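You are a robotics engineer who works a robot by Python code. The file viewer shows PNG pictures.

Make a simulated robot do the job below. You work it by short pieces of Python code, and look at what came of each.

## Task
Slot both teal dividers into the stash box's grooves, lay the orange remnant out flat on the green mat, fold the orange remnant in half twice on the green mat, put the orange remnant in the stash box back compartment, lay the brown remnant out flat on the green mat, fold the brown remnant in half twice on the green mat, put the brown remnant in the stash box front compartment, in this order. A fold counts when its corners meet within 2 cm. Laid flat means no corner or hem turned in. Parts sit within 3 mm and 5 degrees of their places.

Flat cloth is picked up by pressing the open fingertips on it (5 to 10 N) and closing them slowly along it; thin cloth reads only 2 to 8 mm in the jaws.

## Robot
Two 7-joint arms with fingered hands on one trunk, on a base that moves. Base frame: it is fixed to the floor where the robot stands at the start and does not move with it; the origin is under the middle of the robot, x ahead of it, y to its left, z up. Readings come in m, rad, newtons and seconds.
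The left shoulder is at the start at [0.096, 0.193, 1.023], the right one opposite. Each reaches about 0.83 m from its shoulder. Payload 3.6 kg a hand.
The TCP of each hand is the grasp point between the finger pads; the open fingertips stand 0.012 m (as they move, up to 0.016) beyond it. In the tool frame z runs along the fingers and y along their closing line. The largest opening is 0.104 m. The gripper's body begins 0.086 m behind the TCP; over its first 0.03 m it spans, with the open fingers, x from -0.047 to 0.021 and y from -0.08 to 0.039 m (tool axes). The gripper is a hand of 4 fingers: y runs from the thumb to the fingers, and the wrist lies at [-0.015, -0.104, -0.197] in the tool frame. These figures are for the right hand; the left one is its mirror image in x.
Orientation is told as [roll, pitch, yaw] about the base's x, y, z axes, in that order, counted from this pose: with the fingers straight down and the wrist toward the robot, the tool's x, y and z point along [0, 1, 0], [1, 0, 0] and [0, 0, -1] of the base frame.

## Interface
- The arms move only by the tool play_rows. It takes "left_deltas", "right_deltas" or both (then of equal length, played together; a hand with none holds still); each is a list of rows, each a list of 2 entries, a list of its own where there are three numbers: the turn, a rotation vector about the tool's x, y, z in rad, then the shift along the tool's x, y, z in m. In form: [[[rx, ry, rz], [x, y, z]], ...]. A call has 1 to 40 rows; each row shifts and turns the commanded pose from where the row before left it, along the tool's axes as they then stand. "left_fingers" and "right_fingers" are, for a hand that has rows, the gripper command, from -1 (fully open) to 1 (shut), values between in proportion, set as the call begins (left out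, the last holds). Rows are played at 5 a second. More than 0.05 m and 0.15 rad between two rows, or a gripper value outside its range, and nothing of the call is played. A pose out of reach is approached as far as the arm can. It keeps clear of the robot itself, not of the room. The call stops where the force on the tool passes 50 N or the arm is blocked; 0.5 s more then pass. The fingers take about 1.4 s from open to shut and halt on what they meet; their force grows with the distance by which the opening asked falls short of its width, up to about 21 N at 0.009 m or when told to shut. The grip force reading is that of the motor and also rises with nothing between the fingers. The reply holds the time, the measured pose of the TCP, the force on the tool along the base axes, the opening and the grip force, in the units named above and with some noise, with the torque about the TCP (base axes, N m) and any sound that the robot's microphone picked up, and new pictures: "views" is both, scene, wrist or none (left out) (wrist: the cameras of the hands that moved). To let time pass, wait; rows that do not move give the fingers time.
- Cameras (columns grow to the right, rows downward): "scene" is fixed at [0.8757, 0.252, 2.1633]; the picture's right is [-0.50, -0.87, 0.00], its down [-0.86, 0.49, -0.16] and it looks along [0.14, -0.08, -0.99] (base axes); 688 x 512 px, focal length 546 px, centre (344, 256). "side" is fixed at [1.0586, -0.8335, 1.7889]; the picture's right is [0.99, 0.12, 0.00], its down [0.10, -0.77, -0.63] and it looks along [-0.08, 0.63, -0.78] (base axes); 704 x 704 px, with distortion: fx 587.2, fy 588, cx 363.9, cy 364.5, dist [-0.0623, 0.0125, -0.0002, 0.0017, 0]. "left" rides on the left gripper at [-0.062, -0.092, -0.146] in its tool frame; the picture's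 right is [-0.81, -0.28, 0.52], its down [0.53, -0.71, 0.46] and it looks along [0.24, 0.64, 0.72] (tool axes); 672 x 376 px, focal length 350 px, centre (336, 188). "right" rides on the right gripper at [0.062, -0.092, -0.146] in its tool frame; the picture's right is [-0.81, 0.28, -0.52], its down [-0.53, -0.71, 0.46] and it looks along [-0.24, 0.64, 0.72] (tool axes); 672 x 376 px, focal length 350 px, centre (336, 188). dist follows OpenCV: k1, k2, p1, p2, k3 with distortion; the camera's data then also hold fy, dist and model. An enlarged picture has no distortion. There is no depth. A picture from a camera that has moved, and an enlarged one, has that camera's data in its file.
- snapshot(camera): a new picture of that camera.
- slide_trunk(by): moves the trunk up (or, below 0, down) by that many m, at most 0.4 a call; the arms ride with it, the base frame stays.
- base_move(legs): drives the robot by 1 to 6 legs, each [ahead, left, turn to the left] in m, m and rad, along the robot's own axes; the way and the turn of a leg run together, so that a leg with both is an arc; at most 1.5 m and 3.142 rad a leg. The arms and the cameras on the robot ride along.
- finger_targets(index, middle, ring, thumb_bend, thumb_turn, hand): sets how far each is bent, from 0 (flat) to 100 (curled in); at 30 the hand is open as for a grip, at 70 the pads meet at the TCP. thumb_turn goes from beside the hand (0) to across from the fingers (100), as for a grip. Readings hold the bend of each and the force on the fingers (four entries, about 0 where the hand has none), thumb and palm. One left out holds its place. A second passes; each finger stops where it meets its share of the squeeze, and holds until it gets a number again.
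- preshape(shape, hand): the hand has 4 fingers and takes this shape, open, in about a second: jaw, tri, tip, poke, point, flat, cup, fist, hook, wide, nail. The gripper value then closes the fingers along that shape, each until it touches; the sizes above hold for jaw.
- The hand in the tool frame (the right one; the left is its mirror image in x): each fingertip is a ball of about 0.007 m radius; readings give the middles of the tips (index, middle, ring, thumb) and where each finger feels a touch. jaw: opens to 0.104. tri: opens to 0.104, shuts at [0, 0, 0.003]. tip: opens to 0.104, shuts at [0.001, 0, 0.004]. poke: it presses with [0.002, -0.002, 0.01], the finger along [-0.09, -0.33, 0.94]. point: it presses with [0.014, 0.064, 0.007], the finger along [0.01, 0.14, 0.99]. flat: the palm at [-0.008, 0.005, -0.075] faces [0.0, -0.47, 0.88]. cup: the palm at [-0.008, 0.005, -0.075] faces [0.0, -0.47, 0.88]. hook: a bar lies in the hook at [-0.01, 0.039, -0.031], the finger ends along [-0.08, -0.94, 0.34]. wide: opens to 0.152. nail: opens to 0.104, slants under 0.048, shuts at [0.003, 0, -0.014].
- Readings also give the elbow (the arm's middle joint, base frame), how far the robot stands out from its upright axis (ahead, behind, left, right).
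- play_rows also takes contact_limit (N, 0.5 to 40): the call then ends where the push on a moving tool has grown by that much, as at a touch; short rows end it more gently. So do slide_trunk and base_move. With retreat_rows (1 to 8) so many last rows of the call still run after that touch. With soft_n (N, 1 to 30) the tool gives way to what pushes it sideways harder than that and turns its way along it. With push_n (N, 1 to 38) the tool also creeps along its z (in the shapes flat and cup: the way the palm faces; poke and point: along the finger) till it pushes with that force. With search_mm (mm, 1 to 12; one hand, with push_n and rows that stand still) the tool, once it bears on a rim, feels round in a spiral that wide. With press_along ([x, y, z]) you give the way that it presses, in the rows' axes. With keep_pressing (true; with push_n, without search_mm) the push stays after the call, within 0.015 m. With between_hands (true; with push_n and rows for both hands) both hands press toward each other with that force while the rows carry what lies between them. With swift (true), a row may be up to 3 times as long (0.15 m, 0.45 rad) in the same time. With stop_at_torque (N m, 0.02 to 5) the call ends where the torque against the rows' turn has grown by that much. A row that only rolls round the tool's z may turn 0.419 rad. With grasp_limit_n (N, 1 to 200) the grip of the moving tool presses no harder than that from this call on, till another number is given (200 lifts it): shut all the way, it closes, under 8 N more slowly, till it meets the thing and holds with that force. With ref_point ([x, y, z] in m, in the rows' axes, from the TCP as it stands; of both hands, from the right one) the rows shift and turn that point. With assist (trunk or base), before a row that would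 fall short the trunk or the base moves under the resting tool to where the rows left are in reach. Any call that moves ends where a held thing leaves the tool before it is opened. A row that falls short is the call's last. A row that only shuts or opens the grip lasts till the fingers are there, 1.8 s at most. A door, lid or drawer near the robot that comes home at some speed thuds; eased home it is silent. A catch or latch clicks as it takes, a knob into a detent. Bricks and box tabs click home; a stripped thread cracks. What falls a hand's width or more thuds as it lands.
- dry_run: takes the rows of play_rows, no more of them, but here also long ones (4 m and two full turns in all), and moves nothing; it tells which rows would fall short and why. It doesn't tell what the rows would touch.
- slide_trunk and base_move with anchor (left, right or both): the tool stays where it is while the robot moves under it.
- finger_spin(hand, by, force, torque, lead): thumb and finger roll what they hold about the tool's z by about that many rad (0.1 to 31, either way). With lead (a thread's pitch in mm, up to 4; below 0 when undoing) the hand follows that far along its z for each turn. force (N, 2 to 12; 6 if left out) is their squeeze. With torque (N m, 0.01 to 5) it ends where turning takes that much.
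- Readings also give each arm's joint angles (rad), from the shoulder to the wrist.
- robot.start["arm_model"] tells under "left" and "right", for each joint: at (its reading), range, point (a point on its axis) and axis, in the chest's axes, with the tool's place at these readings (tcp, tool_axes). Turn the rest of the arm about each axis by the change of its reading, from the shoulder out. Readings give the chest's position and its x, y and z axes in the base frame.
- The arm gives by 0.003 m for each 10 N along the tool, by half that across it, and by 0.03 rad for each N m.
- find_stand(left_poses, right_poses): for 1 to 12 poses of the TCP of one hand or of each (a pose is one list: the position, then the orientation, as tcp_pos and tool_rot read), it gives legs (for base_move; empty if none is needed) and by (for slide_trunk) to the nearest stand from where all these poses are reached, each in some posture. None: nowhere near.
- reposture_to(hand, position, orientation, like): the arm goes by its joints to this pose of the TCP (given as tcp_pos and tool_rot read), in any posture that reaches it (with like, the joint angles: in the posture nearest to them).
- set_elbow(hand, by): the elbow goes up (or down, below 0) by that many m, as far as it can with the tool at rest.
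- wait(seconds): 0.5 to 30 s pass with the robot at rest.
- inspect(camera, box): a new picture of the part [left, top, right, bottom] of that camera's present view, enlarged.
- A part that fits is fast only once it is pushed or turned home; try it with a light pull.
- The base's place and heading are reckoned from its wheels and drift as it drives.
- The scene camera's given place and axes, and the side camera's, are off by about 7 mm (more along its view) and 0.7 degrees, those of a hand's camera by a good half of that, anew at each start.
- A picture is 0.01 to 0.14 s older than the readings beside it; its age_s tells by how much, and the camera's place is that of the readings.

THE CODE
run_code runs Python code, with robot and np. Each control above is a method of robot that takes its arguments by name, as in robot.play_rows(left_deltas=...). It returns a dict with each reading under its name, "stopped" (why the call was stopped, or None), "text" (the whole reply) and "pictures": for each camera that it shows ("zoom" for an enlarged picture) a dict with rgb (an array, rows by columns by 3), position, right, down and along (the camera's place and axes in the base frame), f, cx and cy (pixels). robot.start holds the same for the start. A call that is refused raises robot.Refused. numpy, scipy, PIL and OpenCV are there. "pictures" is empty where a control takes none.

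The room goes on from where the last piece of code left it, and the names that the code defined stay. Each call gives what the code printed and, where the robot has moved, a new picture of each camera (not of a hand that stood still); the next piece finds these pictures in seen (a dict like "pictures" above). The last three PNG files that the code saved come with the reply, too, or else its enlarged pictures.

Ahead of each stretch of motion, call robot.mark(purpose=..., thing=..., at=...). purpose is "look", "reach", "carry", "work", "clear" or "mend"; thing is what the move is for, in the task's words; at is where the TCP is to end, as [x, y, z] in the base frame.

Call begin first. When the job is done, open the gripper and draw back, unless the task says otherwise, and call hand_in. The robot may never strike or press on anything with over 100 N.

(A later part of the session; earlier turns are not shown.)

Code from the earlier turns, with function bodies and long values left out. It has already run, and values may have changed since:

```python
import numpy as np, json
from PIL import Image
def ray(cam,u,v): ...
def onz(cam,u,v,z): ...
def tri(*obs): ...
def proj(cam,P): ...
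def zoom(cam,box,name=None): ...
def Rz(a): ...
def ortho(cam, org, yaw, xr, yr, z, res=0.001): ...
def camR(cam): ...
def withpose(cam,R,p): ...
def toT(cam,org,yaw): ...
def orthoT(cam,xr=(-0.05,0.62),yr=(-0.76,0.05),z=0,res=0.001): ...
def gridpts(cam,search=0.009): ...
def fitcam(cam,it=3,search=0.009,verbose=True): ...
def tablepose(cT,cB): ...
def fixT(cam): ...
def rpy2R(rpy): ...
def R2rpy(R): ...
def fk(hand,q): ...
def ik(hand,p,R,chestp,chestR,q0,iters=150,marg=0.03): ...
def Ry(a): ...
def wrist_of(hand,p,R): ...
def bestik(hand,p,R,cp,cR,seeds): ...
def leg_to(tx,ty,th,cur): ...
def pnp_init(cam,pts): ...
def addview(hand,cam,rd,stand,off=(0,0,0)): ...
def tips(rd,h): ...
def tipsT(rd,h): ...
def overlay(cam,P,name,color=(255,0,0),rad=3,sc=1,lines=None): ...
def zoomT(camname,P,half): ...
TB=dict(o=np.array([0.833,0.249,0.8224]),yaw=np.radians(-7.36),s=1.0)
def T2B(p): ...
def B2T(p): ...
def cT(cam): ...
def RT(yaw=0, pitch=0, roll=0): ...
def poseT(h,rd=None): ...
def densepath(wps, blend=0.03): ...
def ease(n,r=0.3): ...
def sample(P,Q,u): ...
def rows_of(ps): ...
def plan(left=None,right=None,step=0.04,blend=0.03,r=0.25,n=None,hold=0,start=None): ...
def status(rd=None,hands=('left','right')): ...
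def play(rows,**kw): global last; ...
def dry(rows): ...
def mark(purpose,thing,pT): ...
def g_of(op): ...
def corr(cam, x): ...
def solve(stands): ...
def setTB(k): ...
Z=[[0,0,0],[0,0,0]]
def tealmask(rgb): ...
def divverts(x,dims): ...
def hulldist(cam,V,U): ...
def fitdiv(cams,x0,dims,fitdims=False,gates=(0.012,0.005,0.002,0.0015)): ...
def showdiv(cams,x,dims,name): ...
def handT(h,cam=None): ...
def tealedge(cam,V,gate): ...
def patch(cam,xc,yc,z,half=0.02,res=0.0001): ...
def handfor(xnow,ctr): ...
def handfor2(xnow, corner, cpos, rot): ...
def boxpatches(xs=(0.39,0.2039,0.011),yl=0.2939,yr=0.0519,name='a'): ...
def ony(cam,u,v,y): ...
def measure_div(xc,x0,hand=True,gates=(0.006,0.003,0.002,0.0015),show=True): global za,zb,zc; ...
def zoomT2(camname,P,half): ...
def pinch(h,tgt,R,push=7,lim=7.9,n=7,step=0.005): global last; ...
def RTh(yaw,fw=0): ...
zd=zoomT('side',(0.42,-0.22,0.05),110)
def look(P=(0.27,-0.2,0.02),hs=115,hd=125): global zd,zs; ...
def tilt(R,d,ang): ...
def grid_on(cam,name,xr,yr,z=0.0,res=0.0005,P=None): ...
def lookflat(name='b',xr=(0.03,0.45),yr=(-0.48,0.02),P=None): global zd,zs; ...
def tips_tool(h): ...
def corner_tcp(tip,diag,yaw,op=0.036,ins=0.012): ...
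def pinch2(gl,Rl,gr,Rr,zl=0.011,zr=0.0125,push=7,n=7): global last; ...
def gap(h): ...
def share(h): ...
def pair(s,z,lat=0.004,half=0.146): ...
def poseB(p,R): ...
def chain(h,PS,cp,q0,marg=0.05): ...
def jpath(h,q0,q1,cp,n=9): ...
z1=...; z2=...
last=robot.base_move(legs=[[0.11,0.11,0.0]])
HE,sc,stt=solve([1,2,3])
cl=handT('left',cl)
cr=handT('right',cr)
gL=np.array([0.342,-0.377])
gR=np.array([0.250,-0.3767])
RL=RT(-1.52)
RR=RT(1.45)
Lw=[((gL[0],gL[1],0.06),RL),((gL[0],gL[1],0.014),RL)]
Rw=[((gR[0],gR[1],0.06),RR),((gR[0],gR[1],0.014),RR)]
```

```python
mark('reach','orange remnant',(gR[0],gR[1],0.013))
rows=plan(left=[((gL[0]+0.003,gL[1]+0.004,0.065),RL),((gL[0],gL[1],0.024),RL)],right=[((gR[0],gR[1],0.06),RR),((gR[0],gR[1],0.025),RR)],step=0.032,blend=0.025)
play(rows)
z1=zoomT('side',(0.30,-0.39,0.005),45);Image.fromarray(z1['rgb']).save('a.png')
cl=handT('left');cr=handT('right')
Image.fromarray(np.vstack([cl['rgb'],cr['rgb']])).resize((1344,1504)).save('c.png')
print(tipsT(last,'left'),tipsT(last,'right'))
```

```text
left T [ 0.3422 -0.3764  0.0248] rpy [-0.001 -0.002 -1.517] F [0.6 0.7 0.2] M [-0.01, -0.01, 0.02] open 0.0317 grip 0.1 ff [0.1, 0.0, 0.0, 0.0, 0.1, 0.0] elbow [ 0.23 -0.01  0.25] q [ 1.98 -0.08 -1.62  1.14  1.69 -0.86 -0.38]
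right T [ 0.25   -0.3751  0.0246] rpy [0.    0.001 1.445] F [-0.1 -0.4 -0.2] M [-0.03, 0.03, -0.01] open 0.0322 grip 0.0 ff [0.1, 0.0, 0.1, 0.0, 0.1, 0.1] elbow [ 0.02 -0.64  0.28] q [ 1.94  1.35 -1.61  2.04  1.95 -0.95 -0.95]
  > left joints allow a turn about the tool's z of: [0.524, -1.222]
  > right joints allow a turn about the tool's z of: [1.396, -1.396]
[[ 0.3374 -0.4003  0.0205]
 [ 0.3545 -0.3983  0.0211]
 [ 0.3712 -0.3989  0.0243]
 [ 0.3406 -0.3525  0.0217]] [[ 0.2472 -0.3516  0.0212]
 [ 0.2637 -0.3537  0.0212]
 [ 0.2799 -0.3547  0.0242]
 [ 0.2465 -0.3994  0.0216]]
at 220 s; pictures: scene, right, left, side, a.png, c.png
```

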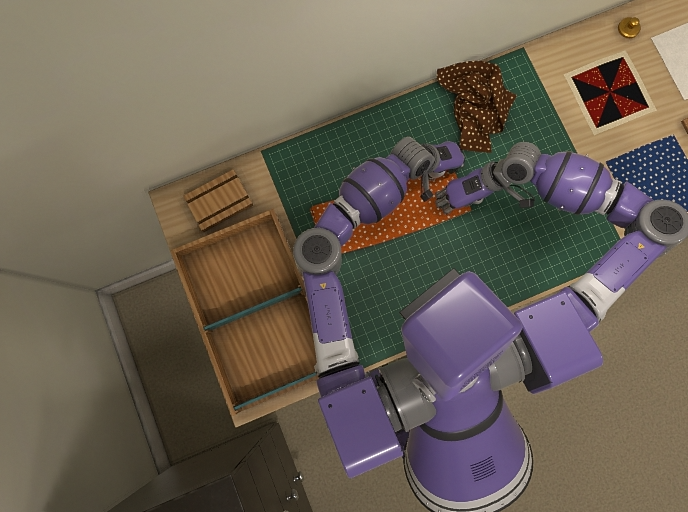

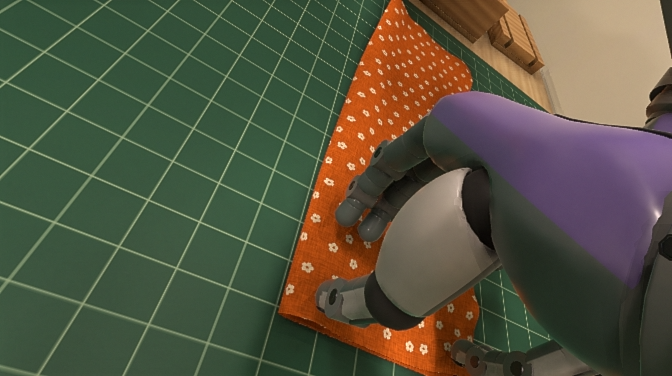

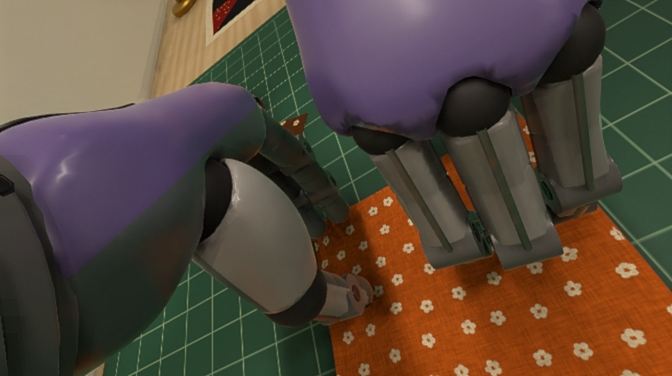

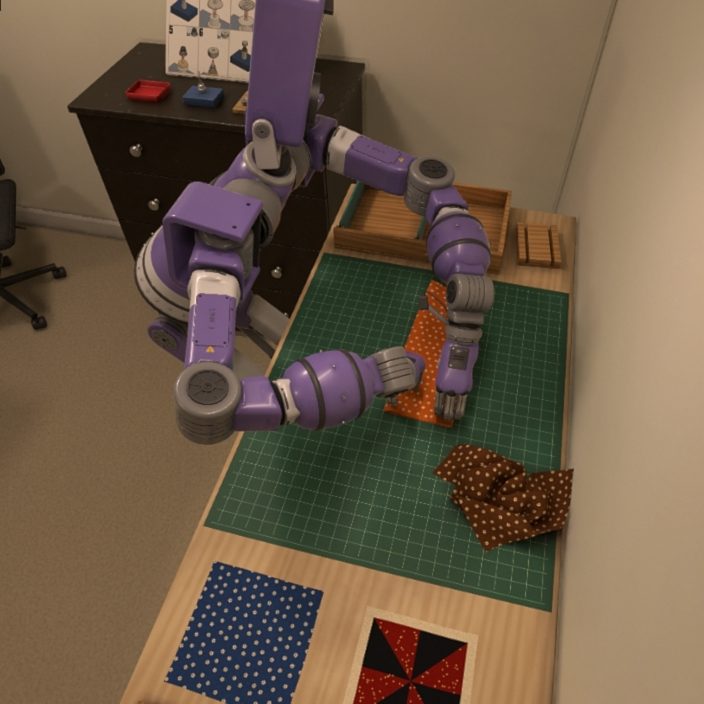

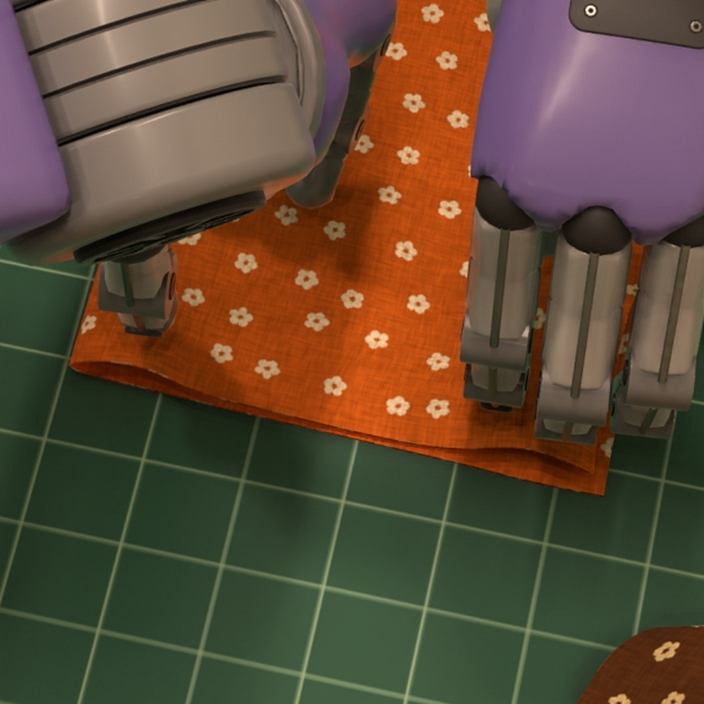

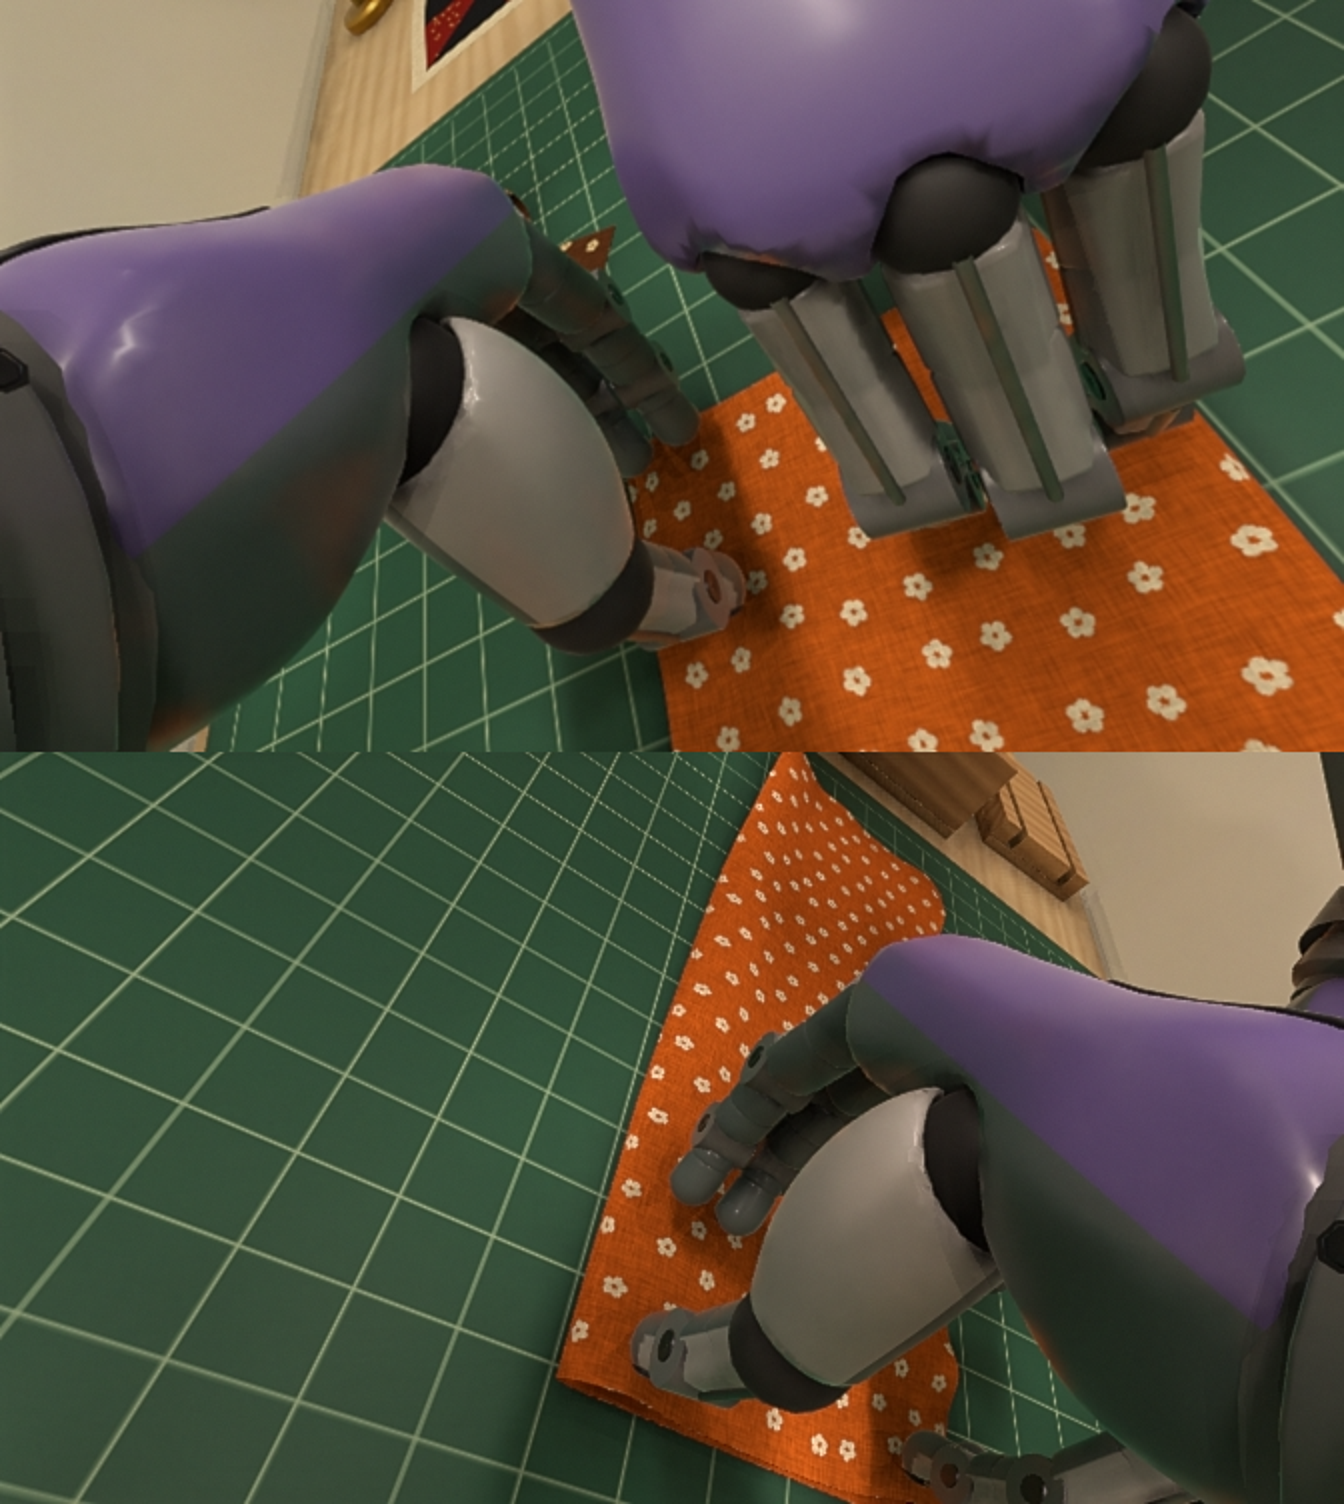

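```python
def press(T,push=8,zend=0.004):
    # T: hand -> ((x,y),R); touch, press and level
    play(plan(**{h:[((g[0],g[1],zend),R)] for h,(g,R) in T.items()},step=0.005,r=0),contact_limit=4)
    play({h+'_deltas':[Z]*3 for h in T},push_n=push)
    s={h:share(h) for h in T};print(s)
    return s
def level(s,push=8):
    play({h+'_deltas':[[[float(np.clip(-v[0]/2.0,-0.014,0.014)) if abs(v[0])>0.008 else 0.0,0,0],[0,0,0]],Z] for h,v in s.items()},push_n=push)
    s={h:share(h) for h in s};print(s);return s
s=press({'left':(gL,RL),'right':(gR,RR)})
if max(abs(v[0]) for v in s.values())>0.012: s=level(s)
print(tipsT(last,'left'),tipsT(last,'right'))
```

```text
STOPPED: stopped in row 5 (right hand): the force on the tool changed by as much as was asked; the commanded pose now lies on the row's line, as far along as the tool got
left T [ 0.3424 -0.3771  0.0123] rpy [-0.001 -0.004 -1.517] F [-1.   0.1  0.9] M [-0.03, -0.02, -0.02] open 0.0323 grip 0.2 ff [0.0, 0.1, 0.1, 0.1, 0.0, 0.0] elbow [ 0.23 -0.01  0.24] q [ 1.96 -0.08 -1.62  1.13  1.68 -0.85 -0.4 ]
right T [ 0.2509 -0.3758  0.0128] rpy [-0.003 -0.001  1.453] F [0.2 0.3 0.8] M [0.02, -0.01, 0.04] open 0.0322 grip 0.0 ff [0.1, 0.0, 0.0, 0.0, 0.1, 0.0] elbow [ 0.02 -0.64  0.27] q [ 1.9   1.34 -1.61  2.02  1.95 -0.94 -0.98]
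  > left joints allow a turn about the tool's z of: [0.524, -1.222]
  > right joints allow a turn about the tool's z of: [1.571, -1.396]
  > stopped in row 5 (right hand): the force on the tool changed by as much as was asked; the commanded pose now lies on the row's line, as far along as the tool got
left T [ 0.3422 -0.3777  0.0117] rpy [ 0.004 -0.003 -1.519] F [-0.7  1.1  7.4] M [-0.02, 0.05, 0.0] open 0.0334 grip 0.1 ff [0.0, 0.0, 0.1, 0.1, 0.1, 0.0] elbow [ 0.23 -0.01  0.25] q [ 1.96 -0.09 -1.62  1.12  1.67 -0.85 -0.4 ]
right T [ 0.2518 -0.376   0.0126] rpy [-0.004 -0.001  1.451] F [ 0.8 -0.1  8.4] M [-0.04, -0.01, 0.02] open 0.0346 grip 0.0 ff [0.0, 0.0, 0.0, 0.0, 0.0, 0.0] elbow [ 0.02 -0.64  0.27] q [ 1.9   1.34 -1.61  2.02  1.95 -0.93 -0.99]
  > left joints allow a turn about the tool's z of: [0.524, -1.222]
  > right joints allow a turn about the tool's z of: [2.793, -1.396]
{'left': (0.0032, 7.4), 'right': (-0.0043, 8.4)}
[[ 0.3366 -0.4014  0.0075]
 [ 0.3547 -0.4005  0.0079]
 [ 0.3712 -0.4003  0.0114]
 [ 0.3419 -0.3524  0.0088]] [[ 0.2489 -0.3518  0.0085]
 [ 0.2658 -0.3531  0.0086]
 [ 0.2816 -0.3555  0.0123]
 [ 0.2485 -0.4004  0.0096]]
at 223 s; pictures: scene, right, left, side
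```

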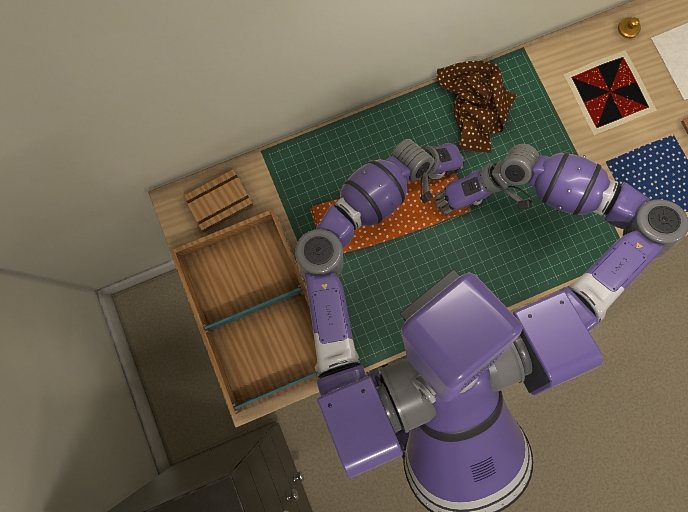

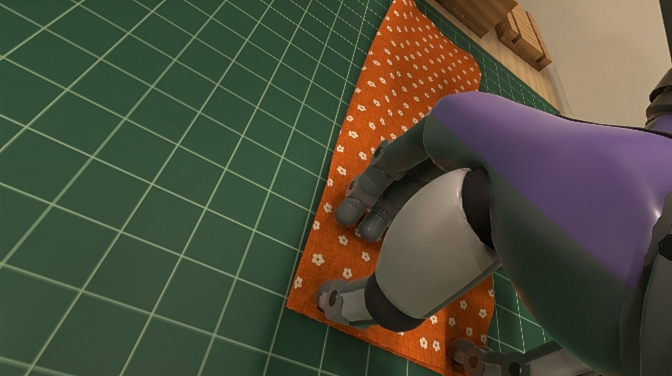

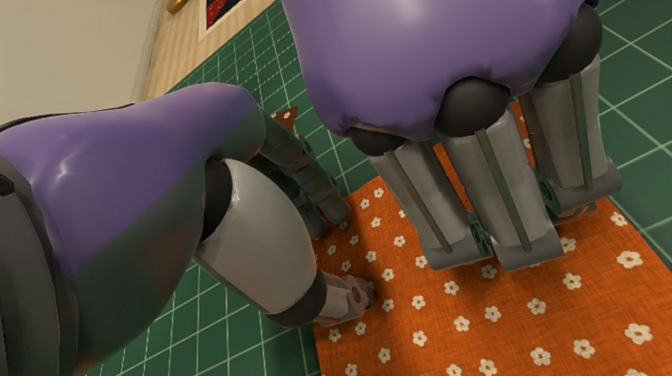

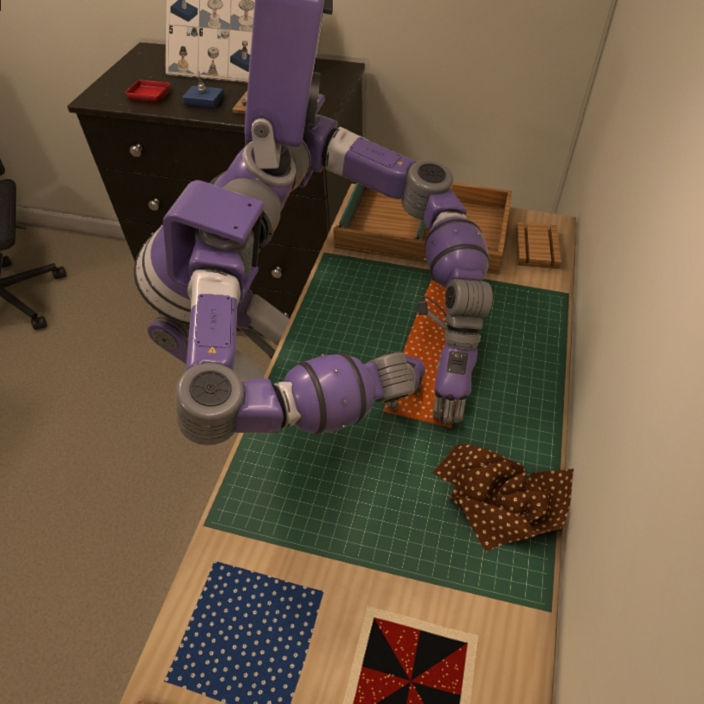

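```python
play({'left_deltas':[[[0,0,0],[0,-0.0026,0]]]*6+[Z]*4,'right_deltas':[[[0,0,0],[0,0.0026,0]]]*6+[Z]*4},left_fingers=1,right_fingers=1,push_n=7,grasp_limit_n=7.9)
print('gaps',gap('left'),gap('right'))
z1=zoomT('side',(0.30,-0.38,0.005),45);Image.fromarray(z1['rgb']).save('a.png')
cl=handT('left');cr=handT('right')
Image.fromarray(np.vstack([cl['rgb'],cr['rgb']])).resize((1344,1504)).save('c.png')
```

```text
left T [ 0.3417 -0.3628  0.0112] rpy [ 0.002 -0.005 -1.519] F [-0.4 -0.7  5. ] M [-0.08, 0.02, 0.07] open 0.001 grip 8.4 ff [0.1, 0.1, 0.0, 0.0, 0.2, 0.0] elbow [0.23 0.   0.24] q [ 1.96 -0.03 -1.62  1.19  1.66 -0.85 -0.39]
right T [ 0.2534 -0.3607  0.0141] rpy [-0.003  0.001  1.453] F [-1.  -0.9  6.5] M [-0.01, 0.0, -0.04] open 0.0 grip 7.9 ff [0.0, 0.1, 0.0, 0.0, 0.1, 0.1] elbow [ 0.03 -0.64  0.27] q [ 1.9   1.31 -1.61  2.04  1.91 -0.92 -0.92]
  > left joints allow a turn about the tool's z of: [0.698, -1.222]
  > right joints allow a turn about the tool's z of: [2.793, -1.396]
gaps 0.0089 0.0134
at 226 s; pictures: scene, right, left, side, a.png, c.png
```

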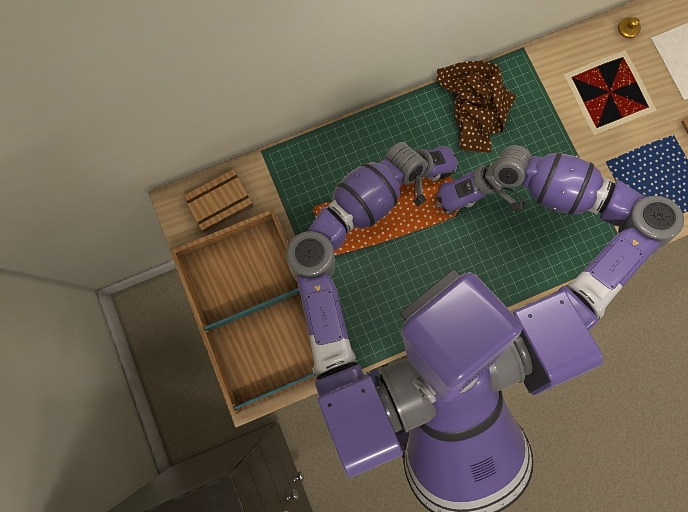

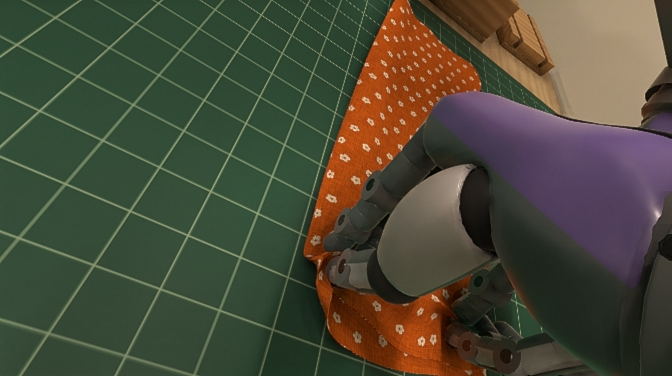

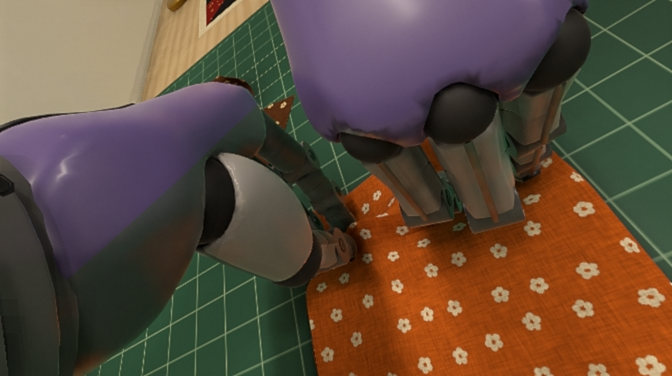

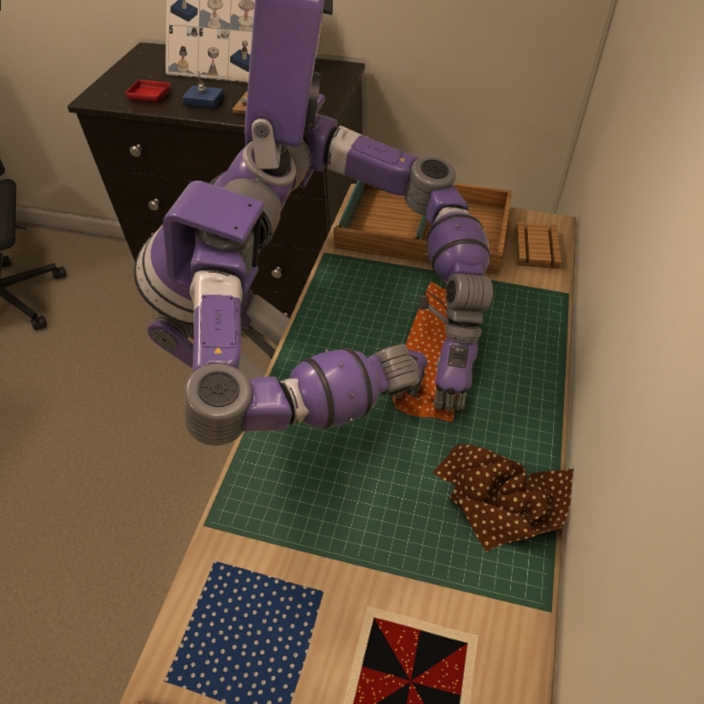

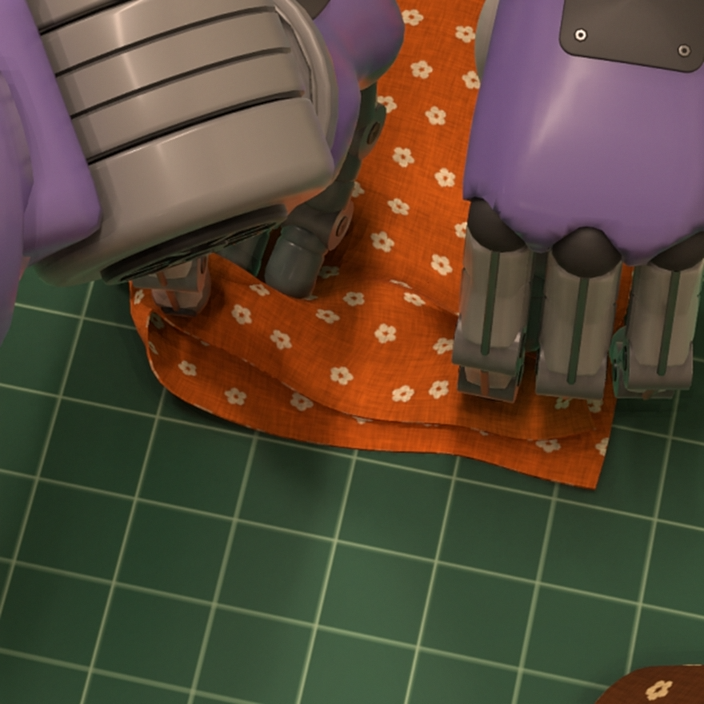

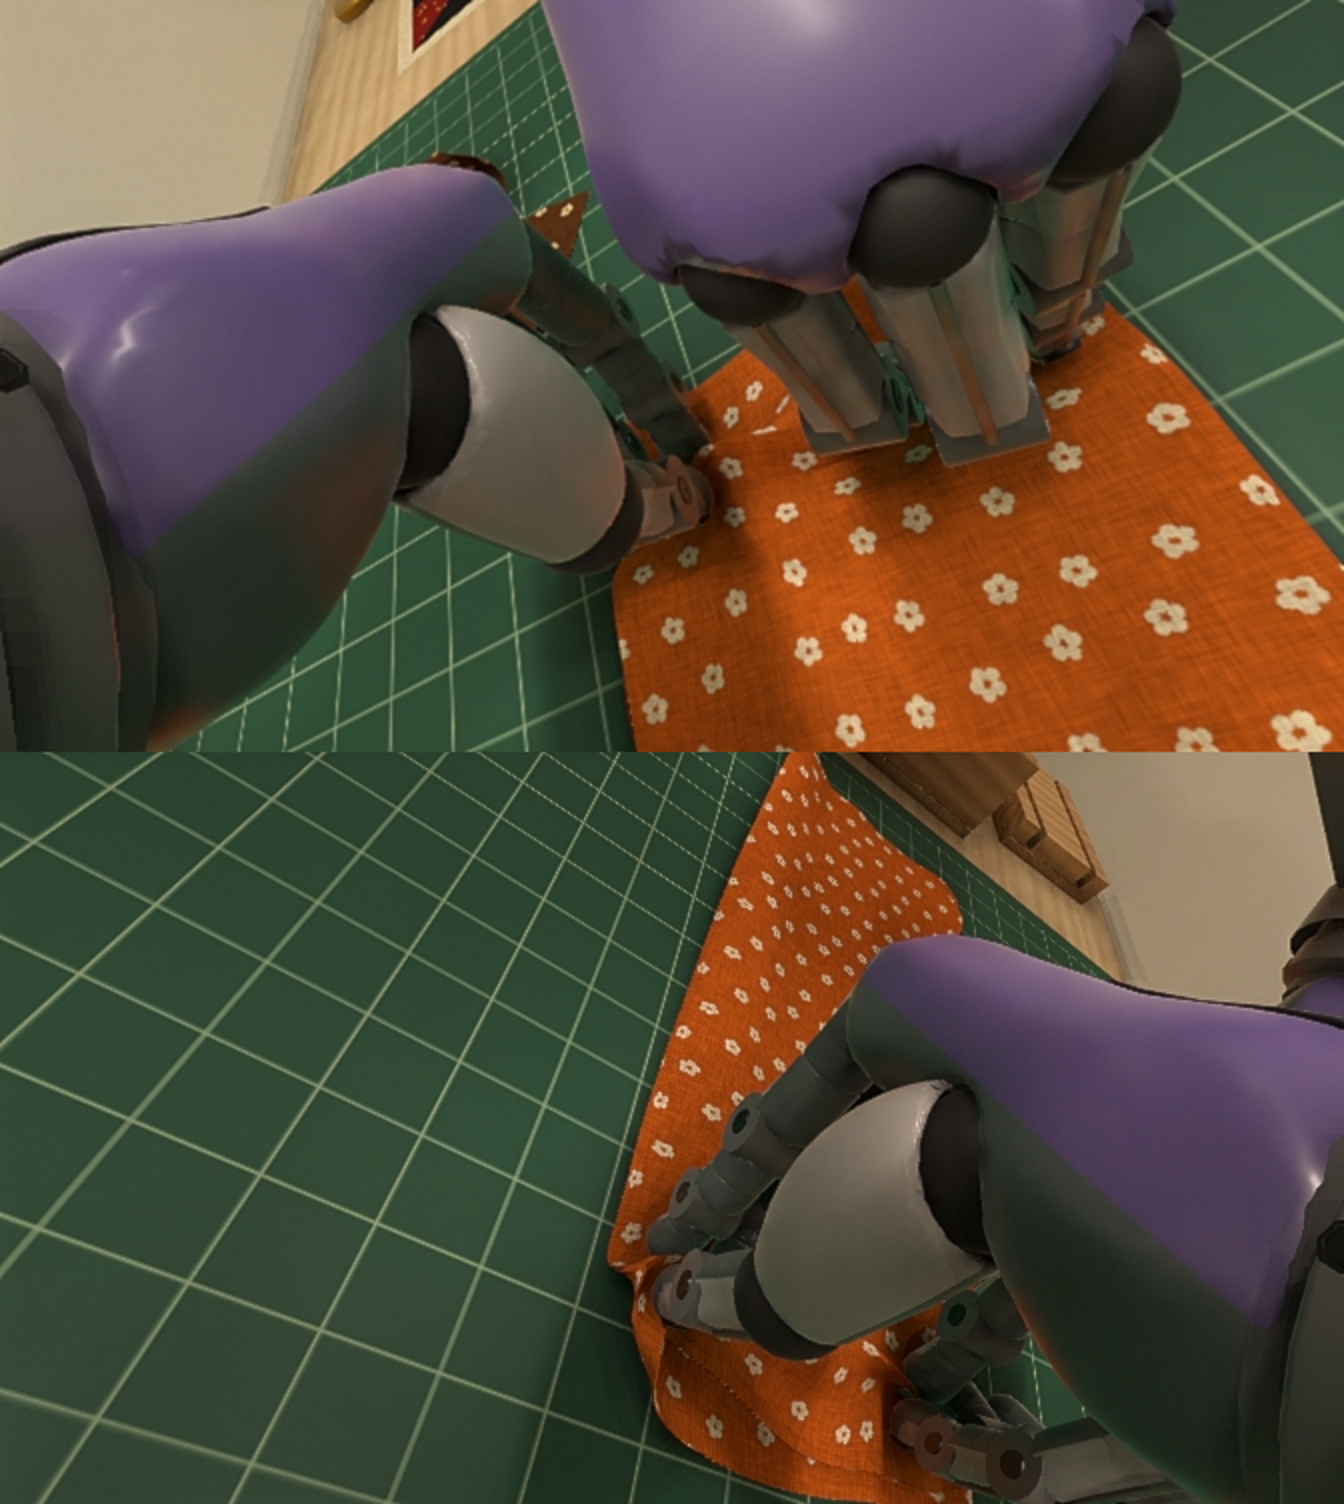

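```python
print(onz(z1,596,489,0.001),onz(z1,604,428,0.004),onz(z1,160,385,0.001),onz(z1,350,448,0.001))
print(tipsT(last,'left'),tipsT(last,'right'))
z1=zoomT('side',(0.345,-0.38,0.005),24);Image.fromarray(z1['rgb']).save('a.png')
zl=cT(corr(robot.inspect(camera='left',box=[270,170,430,300])['pictures']['zoom'],HE['left']))
zr=cT(corr(robot.inspect(camera='right',box=[280,230,540,376])['pictures']['zoom'],HE['right']))
Image.fromarray(np.vstack([zl['rgb'],zr['rgb']])).resize((1008,1128)).save('b.png')
z3=zoomT('scene',(0.32,-0.36,0.005),40);Image.fromarray(z3['rgb']).save('c.png')
```

```text
[ 0.3651 -0.4016  0.001 ] [ 0.3642 -0.385   0.004 ] [ 0.2525 -0.3973  0.001 ] [ 0.3031 -0.4044  0.001 ]
[[ 0.3364 -0.378   0.008 ]
 [ 0.3526 -0.365   0.0082]
 [ 0.3691 -0.3668  0.012 ]
 [ 0.3404 -0.3628  0.0107]] [[ 0.2469 -0.3567  0.0106]
 [ 0.2644 -0.3589  0.0102]
 [ 0.2807 -0.3642  0.0143]
 [ 0.2536 -0.371   0.0102]]
at 226 s; pictures: a.png, b.png, c.png
```

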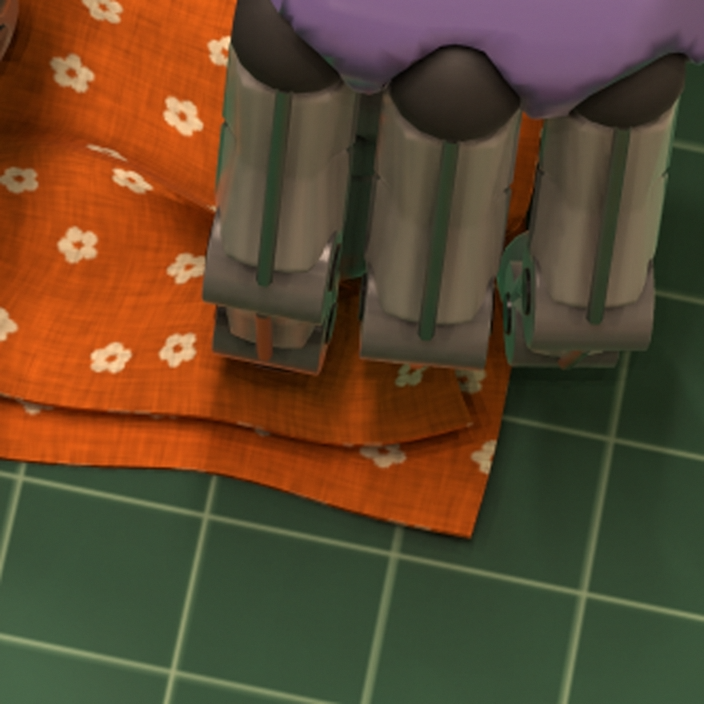

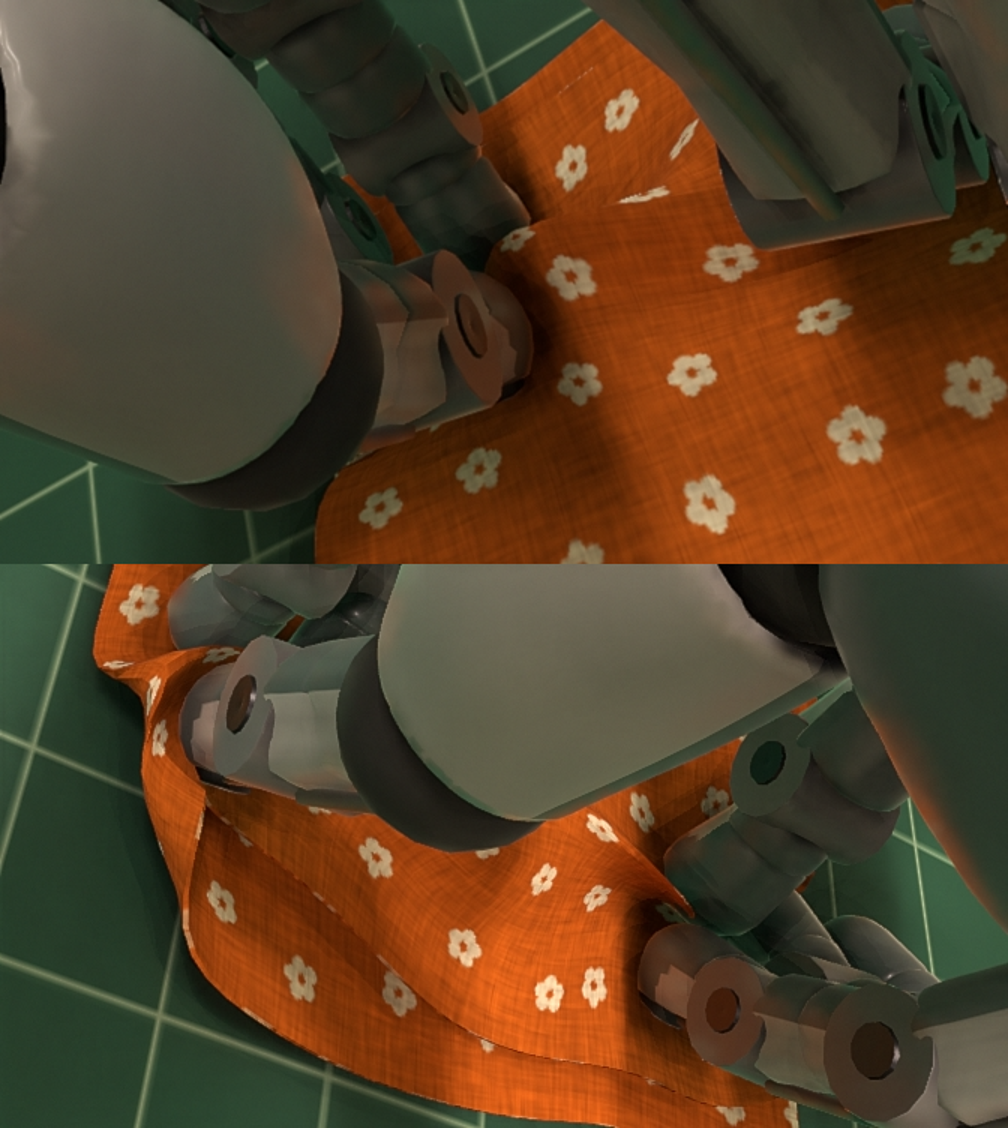

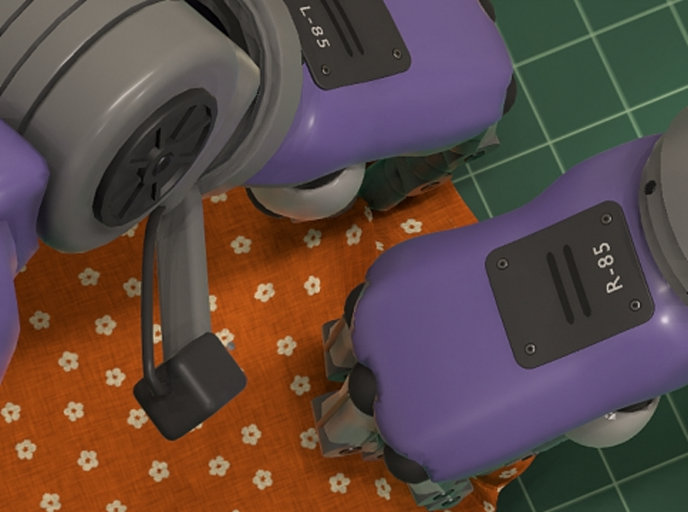

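```python
pl,_=poseT('left');pr,_=poseT('right')
mark('work','orange remnant',(0.253,-0.35,0.045))
rows=plan(left=[((0.343,-0.359,0.025),RL),((0.344,-0.348,0.045),RL)],right=[((0.2535,-0.358,0.026),RR),((0.254,-0.347,0.045),RR)],step=0.01,blend=0.01)
play(rows,grasp_limit_n=12)
print('gaps',gap('left'),gap('right'))
z1=zoomT('side',(0.30,-0.36,0.02),45);Image.fromarray(z1['rgb']).save('a.png')
cl=handT('left');cr=handT('right')
Image.fromarray(np.vstack([cl['rgb'],cr['rgb']])).resize((1344,1504)).save('c.png')
```

```text
left T [ 0.3444 -0.3484  0.0423] rpy [ 0.001 -0.001 -1.522] F [-0.5 -0.6 -0.6] M [0.01, -0.01, -0.03] open 0.0007 grip 12.2 ff [0.0, 0.1, 0.1, 0.1, 0.0, 0.0] elbow [0.23 0.02 0.26] q [ 2.    0.02 -1.58  1.25  1.68 -0.9  -0.37]
right T [ 0.2547 -0.3488  0.0412] rpy [-0.001  0.001  1.453] F [ 0.2 -0.5 -0.7] M [0.01, 0.0, 0.02] open 0.0 grip 12.0 ff [0.0, 0.0, 0.1, 0.0, 0.0, 0.0] elbow [ 0.04 -0.64  0.28] q [ 1.94  1.3  -1.56  2.08  1.91 -0.97 -0.83]
  > left joints allow a turn about the tool's z of: [0.698, -1.222]
  > right joints allow a turn about the tool's z of: [1.222, -1.396]
gaps 0.0055 0.0111
at 228 s; pictures: scene, right, left, side, a.png, c.png
```

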